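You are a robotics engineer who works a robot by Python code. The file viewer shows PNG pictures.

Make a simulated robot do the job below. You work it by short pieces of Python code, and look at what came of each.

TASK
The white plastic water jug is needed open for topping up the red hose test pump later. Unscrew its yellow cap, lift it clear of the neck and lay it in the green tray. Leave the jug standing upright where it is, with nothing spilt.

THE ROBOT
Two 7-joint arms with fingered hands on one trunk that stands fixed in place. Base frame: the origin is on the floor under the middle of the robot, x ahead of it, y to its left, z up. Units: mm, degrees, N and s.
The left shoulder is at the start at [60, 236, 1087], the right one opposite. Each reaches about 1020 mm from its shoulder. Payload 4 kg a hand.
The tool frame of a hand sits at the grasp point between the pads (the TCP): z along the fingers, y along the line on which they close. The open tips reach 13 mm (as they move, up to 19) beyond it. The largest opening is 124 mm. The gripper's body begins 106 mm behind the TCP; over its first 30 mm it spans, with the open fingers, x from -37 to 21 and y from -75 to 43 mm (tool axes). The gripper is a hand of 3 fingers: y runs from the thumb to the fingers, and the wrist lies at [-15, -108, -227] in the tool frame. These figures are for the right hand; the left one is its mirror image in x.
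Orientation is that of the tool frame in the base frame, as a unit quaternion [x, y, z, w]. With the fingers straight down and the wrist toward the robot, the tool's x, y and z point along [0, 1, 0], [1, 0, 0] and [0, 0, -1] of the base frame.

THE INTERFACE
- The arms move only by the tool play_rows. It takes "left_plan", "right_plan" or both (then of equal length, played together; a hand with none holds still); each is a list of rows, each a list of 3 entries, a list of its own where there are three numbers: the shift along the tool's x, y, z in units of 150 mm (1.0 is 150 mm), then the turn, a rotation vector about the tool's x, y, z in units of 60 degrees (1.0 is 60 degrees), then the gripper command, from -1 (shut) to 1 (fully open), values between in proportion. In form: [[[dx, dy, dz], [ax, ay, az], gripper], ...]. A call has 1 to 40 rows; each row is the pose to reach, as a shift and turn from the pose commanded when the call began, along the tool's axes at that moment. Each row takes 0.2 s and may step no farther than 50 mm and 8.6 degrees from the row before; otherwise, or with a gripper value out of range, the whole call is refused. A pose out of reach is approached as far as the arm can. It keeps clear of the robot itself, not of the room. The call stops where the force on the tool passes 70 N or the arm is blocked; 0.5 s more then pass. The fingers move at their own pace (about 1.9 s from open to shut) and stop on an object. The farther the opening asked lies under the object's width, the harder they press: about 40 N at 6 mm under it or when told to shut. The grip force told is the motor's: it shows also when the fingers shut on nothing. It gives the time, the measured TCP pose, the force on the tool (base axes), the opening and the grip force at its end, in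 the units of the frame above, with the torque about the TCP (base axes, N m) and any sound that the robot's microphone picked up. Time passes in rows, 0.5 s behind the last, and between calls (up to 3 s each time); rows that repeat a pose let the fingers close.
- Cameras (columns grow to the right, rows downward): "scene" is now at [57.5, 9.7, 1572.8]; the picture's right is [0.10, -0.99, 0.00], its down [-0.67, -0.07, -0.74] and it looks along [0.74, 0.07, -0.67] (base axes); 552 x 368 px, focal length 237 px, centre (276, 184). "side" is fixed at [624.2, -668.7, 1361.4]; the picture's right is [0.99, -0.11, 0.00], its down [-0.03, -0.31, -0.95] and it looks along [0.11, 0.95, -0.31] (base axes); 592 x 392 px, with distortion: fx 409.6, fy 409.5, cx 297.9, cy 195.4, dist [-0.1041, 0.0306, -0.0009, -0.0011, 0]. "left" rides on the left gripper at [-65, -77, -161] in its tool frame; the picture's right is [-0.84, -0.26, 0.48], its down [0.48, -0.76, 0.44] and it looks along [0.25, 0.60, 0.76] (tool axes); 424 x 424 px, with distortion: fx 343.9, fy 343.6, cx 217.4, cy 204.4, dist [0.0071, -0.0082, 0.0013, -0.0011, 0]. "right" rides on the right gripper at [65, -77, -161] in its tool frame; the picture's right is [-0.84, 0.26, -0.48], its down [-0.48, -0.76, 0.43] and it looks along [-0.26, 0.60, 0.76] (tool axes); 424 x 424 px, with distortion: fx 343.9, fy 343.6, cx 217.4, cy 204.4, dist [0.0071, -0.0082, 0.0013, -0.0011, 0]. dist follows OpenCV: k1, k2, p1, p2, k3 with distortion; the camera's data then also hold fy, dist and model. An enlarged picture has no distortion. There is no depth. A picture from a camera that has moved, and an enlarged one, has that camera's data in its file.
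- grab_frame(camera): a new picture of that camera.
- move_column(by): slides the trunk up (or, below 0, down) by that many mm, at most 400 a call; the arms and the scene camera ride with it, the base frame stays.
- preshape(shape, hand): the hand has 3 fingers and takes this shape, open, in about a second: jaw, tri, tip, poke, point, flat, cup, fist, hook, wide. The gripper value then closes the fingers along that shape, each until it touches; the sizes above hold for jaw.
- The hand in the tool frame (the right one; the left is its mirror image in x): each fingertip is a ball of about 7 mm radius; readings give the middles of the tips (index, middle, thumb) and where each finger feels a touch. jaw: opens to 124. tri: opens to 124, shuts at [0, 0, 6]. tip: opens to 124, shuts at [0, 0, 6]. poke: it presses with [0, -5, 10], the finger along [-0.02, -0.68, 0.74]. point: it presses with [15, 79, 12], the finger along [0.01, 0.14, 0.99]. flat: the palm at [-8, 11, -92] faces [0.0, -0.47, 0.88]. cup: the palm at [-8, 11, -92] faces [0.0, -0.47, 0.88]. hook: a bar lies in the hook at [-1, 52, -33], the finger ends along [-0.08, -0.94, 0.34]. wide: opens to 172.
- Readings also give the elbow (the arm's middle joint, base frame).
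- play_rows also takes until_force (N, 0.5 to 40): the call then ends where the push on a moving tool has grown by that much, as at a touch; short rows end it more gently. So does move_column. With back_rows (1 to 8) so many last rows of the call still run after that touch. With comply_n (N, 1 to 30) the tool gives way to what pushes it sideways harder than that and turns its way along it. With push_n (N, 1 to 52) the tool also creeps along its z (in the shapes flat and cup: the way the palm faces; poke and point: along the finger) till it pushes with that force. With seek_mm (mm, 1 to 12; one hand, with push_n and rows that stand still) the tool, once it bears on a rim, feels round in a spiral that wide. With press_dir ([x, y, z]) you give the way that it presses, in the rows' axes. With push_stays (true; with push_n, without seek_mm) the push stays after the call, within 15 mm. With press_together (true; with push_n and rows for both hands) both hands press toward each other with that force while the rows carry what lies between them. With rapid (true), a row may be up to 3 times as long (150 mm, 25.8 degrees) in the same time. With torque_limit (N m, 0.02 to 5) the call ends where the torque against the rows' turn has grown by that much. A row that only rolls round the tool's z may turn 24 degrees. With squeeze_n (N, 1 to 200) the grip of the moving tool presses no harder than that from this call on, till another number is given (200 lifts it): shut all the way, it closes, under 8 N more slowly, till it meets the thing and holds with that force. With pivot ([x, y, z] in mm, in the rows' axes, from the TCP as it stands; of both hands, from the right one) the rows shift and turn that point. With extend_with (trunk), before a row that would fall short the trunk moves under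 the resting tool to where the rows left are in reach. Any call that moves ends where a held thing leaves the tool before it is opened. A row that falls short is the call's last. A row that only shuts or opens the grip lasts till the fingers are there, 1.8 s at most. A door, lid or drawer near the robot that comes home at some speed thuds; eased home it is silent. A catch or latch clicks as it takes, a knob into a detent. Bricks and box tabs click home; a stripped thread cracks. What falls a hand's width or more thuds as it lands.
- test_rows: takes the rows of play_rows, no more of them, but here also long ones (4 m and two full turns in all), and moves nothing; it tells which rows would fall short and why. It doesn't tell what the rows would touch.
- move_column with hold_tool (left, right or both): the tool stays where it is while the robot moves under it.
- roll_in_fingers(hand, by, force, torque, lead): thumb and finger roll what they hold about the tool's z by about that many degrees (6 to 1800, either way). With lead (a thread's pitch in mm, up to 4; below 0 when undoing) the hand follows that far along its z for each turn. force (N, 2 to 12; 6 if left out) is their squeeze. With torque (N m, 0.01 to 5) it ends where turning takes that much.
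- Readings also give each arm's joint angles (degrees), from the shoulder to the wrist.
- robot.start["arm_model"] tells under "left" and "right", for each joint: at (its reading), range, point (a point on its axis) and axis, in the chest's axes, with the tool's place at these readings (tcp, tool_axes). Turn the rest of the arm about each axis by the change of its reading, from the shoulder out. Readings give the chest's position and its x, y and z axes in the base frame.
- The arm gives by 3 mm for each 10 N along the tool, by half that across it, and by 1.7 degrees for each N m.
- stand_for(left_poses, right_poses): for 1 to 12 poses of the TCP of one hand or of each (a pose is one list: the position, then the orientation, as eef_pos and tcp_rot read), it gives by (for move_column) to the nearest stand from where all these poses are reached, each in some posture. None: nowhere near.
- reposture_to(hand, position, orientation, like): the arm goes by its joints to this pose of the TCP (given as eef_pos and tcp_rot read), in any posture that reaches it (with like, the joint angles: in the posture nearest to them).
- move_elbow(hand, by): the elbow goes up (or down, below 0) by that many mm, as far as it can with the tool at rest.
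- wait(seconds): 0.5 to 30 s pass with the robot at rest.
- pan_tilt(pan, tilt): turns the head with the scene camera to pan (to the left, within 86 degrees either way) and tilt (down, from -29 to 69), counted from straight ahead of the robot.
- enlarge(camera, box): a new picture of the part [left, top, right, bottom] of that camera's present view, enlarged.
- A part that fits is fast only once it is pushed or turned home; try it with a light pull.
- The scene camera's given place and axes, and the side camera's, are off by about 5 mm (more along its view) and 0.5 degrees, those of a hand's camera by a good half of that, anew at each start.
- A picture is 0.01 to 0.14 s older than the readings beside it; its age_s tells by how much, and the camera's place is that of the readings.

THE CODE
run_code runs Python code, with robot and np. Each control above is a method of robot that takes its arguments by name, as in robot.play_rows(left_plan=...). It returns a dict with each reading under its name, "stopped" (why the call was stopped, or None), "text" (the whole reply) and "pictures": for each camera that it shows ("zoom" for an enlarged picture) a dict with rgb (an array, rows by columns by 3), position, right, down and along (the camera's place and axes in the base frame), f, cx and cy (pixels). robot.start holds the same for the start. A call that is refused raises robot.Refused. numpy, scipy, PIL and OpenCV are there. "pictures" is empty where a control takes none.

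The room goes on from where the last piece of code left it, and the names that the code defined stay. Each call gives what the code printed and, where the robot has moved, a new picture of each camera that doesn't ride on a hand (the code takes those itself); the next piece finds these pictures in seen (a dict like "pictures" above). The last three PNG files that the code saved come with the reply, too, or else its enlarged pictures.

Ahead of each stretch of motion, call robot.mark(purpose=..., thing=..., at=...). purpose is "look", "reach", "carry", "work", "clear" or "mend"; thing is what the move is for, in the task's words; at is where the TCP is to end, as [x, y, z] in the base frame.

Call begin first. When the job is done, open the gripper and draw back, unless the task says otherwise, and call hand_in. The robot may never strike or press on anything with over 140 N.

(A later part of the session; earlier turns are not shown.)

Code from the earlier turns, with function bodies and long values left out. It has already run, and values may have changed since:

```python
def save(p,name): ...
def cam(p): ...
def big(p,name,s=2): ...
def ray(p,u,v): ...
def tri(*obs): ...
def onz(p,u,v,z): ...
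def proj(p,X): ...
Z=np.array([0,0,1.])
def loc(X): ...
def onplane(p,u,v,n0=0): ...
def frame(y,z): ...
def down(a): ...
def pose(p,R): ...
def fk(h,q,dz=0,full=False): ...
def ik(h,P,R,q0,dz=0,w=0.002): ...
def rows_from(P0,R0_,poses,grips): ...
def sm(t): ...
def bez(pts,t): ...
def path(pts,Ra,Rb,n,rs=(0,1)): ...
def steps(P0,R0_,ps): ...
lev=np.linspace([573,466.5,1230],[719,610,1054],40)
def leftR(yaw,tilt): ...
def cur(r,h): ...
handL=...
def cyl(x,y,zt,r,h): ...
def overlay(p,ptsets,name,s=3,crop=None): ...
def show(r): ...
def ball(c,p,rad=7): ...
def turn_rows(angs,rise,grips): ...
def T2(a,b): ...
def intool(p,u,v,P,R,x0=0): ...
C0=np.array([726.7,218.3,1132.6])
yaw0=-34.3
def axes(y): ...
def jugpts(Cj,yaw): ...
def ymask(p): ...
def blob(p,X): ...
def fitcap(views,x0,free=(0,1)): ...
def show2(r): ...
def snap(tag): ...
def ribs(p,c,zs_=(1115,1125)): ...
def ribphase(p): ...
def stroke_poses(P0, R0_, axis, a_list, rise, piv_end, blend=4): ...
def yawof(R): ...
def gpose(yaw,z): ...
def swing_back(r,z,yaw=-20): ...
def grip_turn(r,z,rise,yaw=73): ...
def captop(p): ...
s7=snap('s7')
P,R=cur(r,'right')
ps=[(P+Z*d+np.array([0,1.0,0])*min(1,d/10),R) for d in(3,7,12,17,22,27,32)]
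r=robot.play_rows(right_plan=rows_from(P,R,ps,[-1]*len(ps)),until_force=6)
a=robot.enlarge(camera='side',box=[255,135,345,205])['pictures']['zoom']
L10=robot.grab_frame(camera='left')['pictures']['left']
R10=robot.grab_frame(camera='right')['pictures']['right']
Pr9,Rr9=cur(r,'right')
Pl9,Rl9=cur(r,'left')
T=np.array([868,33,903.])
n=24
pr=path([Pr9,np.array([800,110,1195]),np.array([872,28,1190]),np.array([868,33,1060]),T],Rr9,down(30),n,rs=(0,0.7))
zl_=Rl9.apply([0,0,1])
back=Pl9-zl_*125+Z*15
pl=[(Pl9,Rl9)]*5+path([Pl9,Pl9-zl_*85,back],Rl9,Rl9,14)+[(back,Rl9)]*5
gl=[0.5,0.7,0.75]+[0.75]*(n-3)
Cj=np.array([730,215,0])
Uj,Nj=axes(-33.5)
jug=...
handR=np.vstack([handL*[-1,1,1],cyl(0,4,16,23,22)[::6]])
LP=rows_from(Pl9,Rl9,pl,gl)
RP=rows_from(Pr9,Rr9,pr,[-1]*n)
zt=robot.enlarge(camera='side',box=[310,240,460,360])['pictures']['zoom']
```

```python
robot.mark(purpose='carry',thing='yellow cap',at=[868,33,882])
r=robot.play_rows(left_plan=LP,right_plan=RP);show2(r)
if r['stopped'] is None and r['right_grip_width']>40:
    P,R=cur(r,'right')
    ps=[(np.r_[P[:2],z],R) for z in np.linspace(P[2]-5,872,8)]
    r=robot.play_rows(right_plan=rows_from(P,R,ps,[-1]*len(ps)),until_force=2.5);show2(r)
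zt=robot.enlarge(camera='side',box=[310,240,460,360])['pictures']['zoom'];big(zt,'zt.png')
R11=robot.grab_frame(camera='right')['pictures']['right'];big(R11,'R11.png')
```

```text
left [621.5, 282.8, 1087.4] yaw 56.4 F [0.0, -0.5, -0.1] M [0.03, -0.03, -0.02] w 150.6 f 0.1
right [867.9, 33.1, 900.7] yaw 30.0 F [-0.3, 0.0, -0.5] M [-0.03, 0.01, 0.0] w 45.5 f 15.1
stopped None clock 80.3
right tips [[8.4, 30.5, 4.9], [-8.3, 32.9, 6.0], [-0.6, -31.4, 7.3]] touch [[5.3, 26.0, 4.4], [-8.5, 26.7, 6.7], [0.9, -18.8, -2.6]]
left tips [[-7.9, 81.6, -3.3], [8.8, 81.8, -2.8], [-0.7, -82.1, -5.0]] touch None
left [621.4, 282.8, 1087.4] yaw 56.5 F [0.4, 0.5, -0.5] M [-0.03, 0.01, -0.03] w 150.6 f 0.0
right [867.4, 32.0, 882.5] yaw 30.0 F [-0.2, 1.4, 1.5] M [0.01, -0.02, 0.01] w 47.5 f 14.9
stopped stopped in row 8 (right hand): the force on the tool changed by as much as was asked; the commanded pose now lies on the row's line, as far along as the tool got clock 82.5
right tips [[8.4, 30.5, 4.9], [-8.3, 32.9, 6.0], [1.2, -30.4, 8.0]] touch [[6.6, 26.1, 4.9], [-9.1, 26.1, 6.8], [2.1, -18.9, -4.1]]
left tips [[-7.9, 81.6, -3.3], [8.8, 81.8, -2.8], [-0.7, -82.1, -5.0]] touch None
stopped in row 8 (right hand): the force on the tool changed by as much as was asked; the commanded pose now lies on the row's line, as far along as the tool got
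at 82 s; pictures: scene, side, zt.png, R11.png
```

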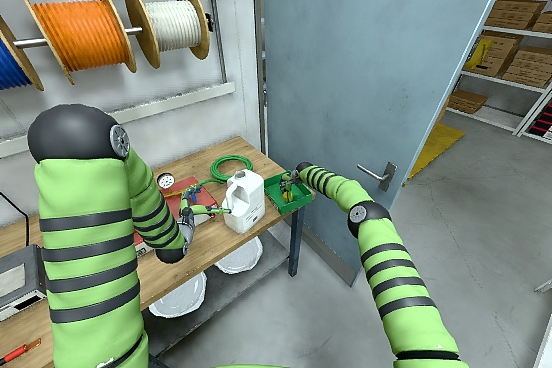

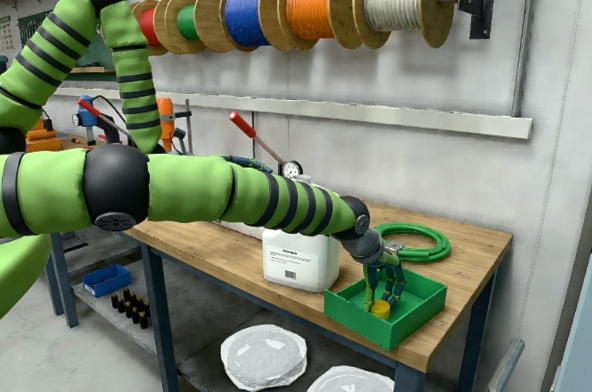

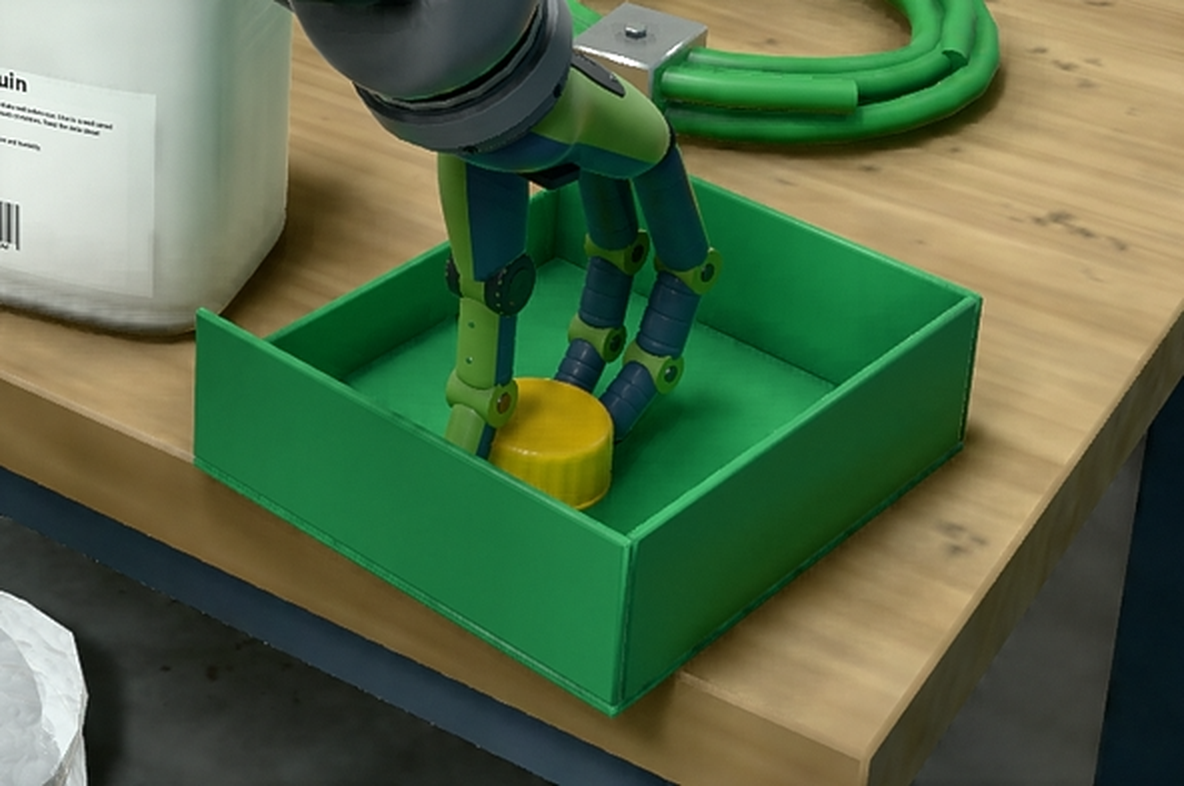

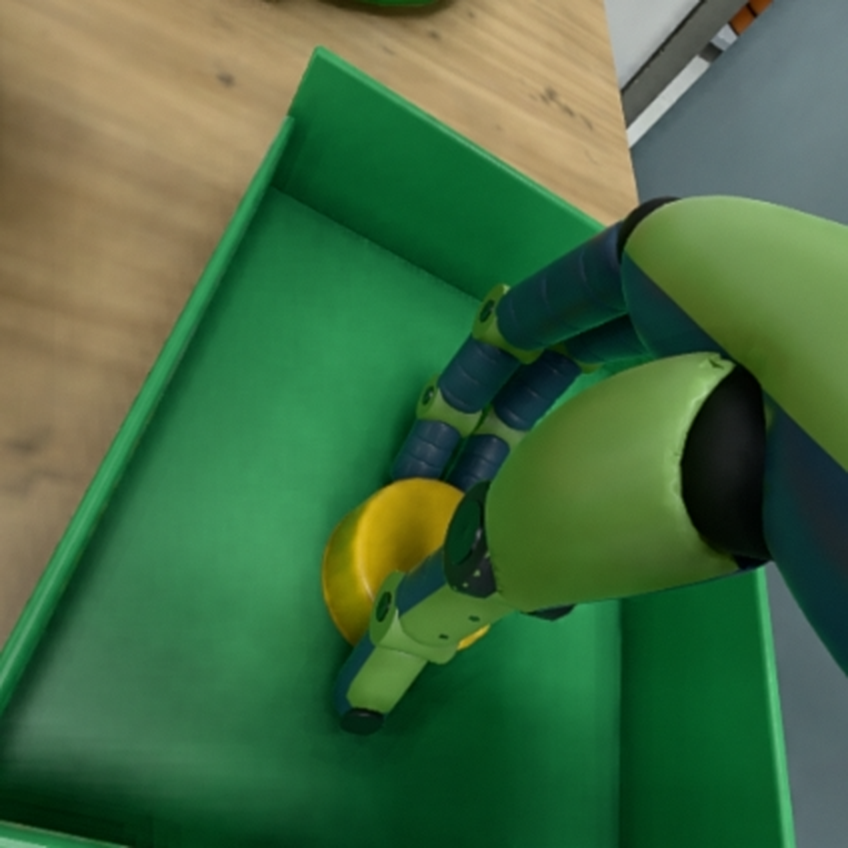

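```python
P,R=cur(r,'right');n=16
end=np.array([730,-90,1130.])
ps=[(P+Z*0.5,R),(P+Z*0.5,R)]+path([P,P+Z*130,P+[-30,-30,210],end],R,down(15),n,rs=(0.35,1))
g=[0.1,0.15]+[0.15]*5+list(np.linspace(0.25,1,8))+[1]*3
RP=rows_from(P,R,ps,g);print(steps(P,R,ps),[np.round(p[0]).tolist() for p in ps[:9]])
t=robot.test_rows(right_plan=RP);print(t['text'])
if 'every row is in reach' in t['text']:
    robot.mark(purpose='clear',thing='yellow cap',at=end.tolist())
    r=robot.play_rows(right_plan=RP);show2(r)
    zf=robot.enlarge(camera='scene',box=[170,145,330,250])['pictures']['zoom'];big(zf,'zf.png')
    zg=robot.enlarge(camera='side',box=[240,150,460,360])['pictures']['zoom'];big(zg,'zg.png')
    zh=robot.enlarge(camera='side',box=[250,160,350,300])['pictures']['zoom']
    overlay(zh,[jugpts(C0,yaw0)],'zh.png',2)
```

```text
(np.float64(28.103508165821317), np.float64(2.149446979688553)) [[867.0, 32.0, 883.0], [867.0, 32.0, 883.0], [867.0, 32.0, 887.0], [867.0, 32.0, 899.0], [867.0, 31.0, 917.0], [865.0, 30.0, 940.0], [862.0, 27.0, 965.0], [857.0, 22.0, 991.0], [849.0, 15.0, 1017.0]]
every row is in reach
right fingertips at the last pose, as now bent (base frame): [[757.0, -74.0, 1124.0], [763.0, -90.0, 1123.0], [700.0, -96.0, 1121.0]]
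left [621.5, 282.4, 1087.5] yaw 56.5 F [0.0, -0.2, -0.5] M [0.03, -0.02, -0.02] w 150.6 f 0.2
right [730.4, -89.3, 1128.9] yaw 14.9 F [-0.6, -0.2, -0.3] M [0.01, 0.0, 0.01] w 117.9 f 0.2
stopped None clock 87.6
right tips [[8.0, 69.6, 5.2], [-8.8, 69.4, 4.8], [-0.2, -69.5, 2.2]] touch None
left tips [[-7.9, 81.6, -3.3], [8.8, 81.8, -2.8], [-0.7, -82.1, -5.0]] touch None
at 89 s; pictures: scene, side, zf.png, zg.png, zh.png
```

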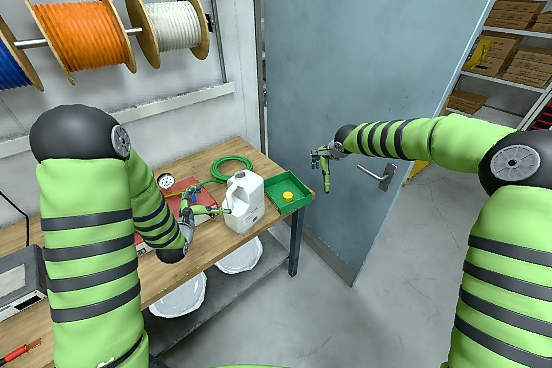

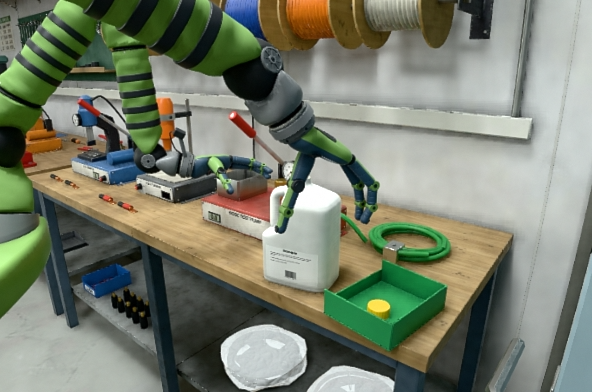

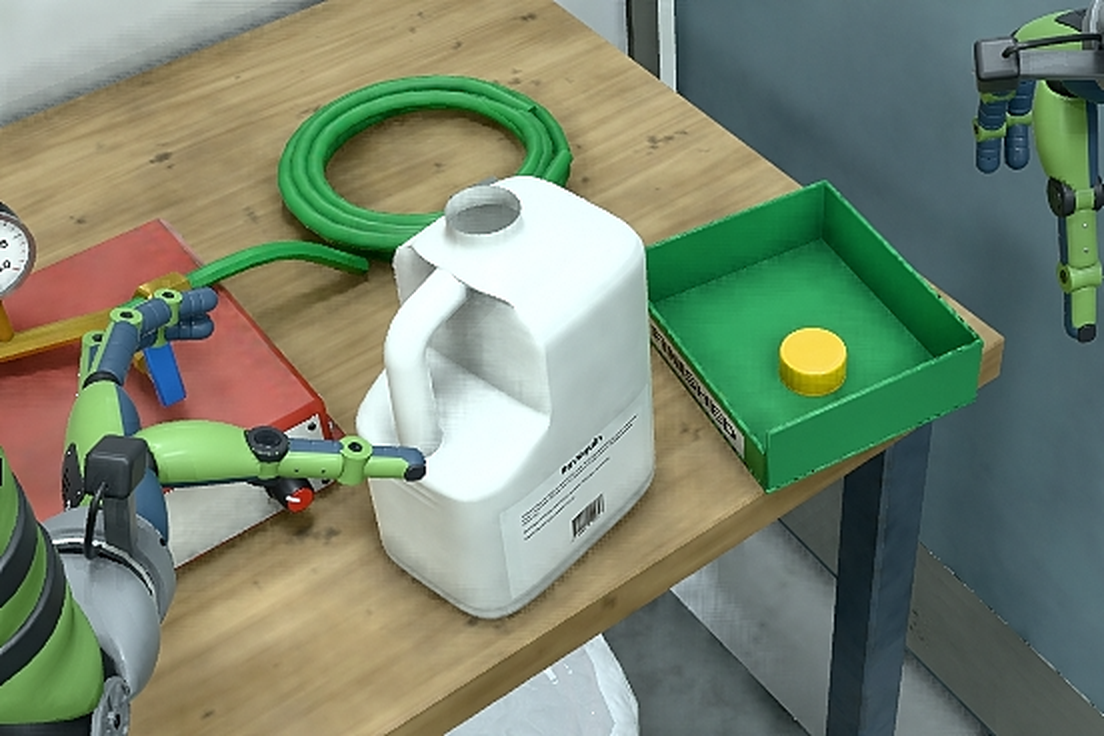

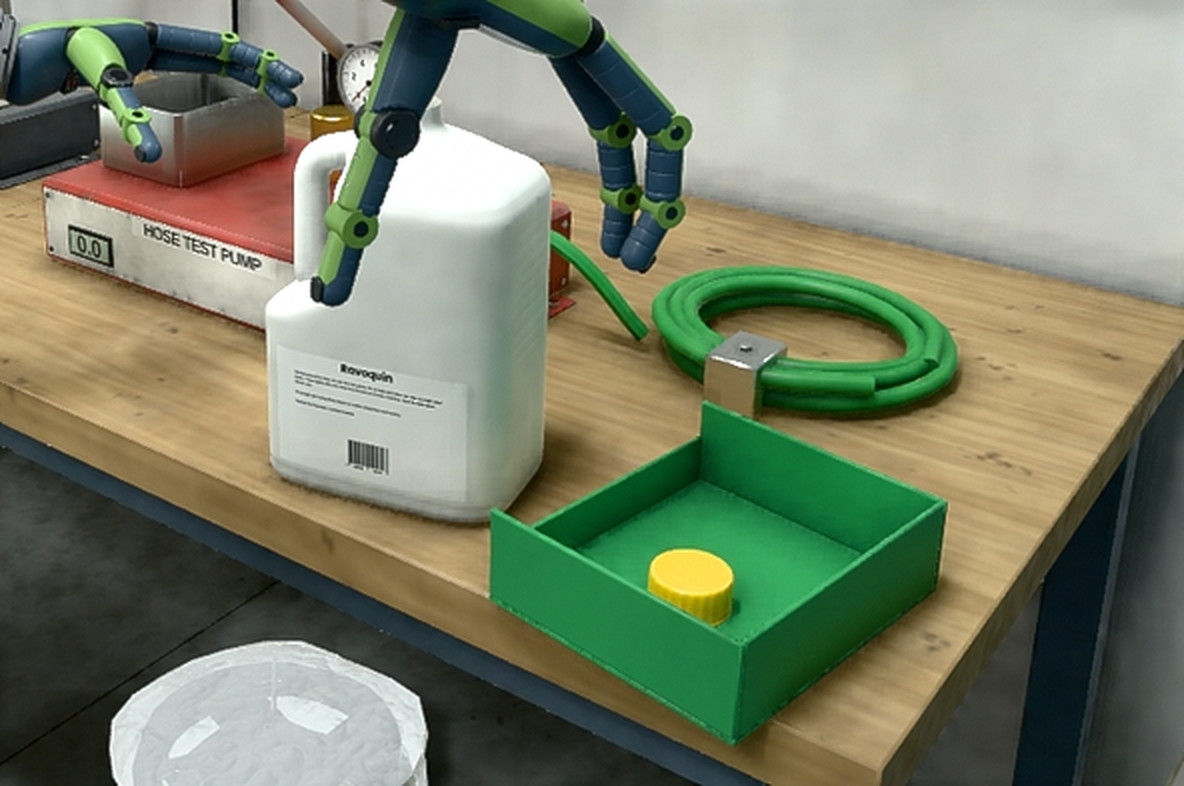

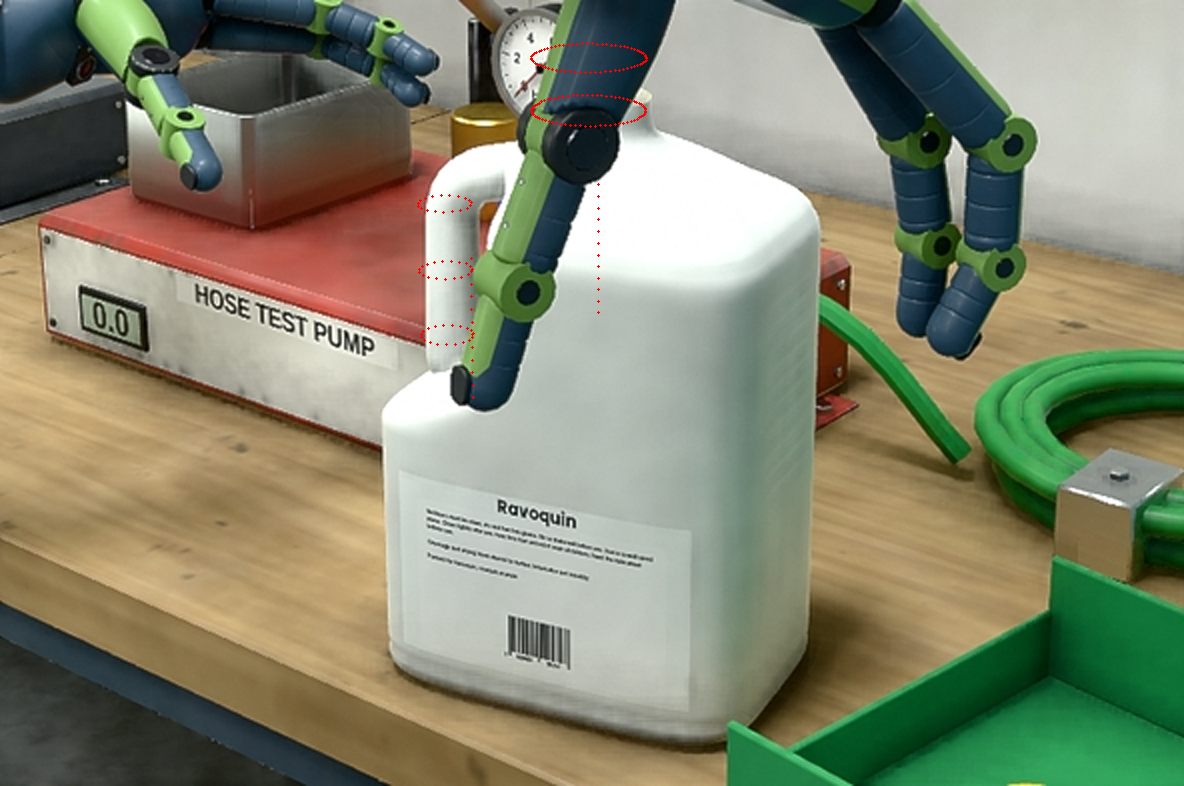

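Request:
hand_in()

```text
Handed in.
```

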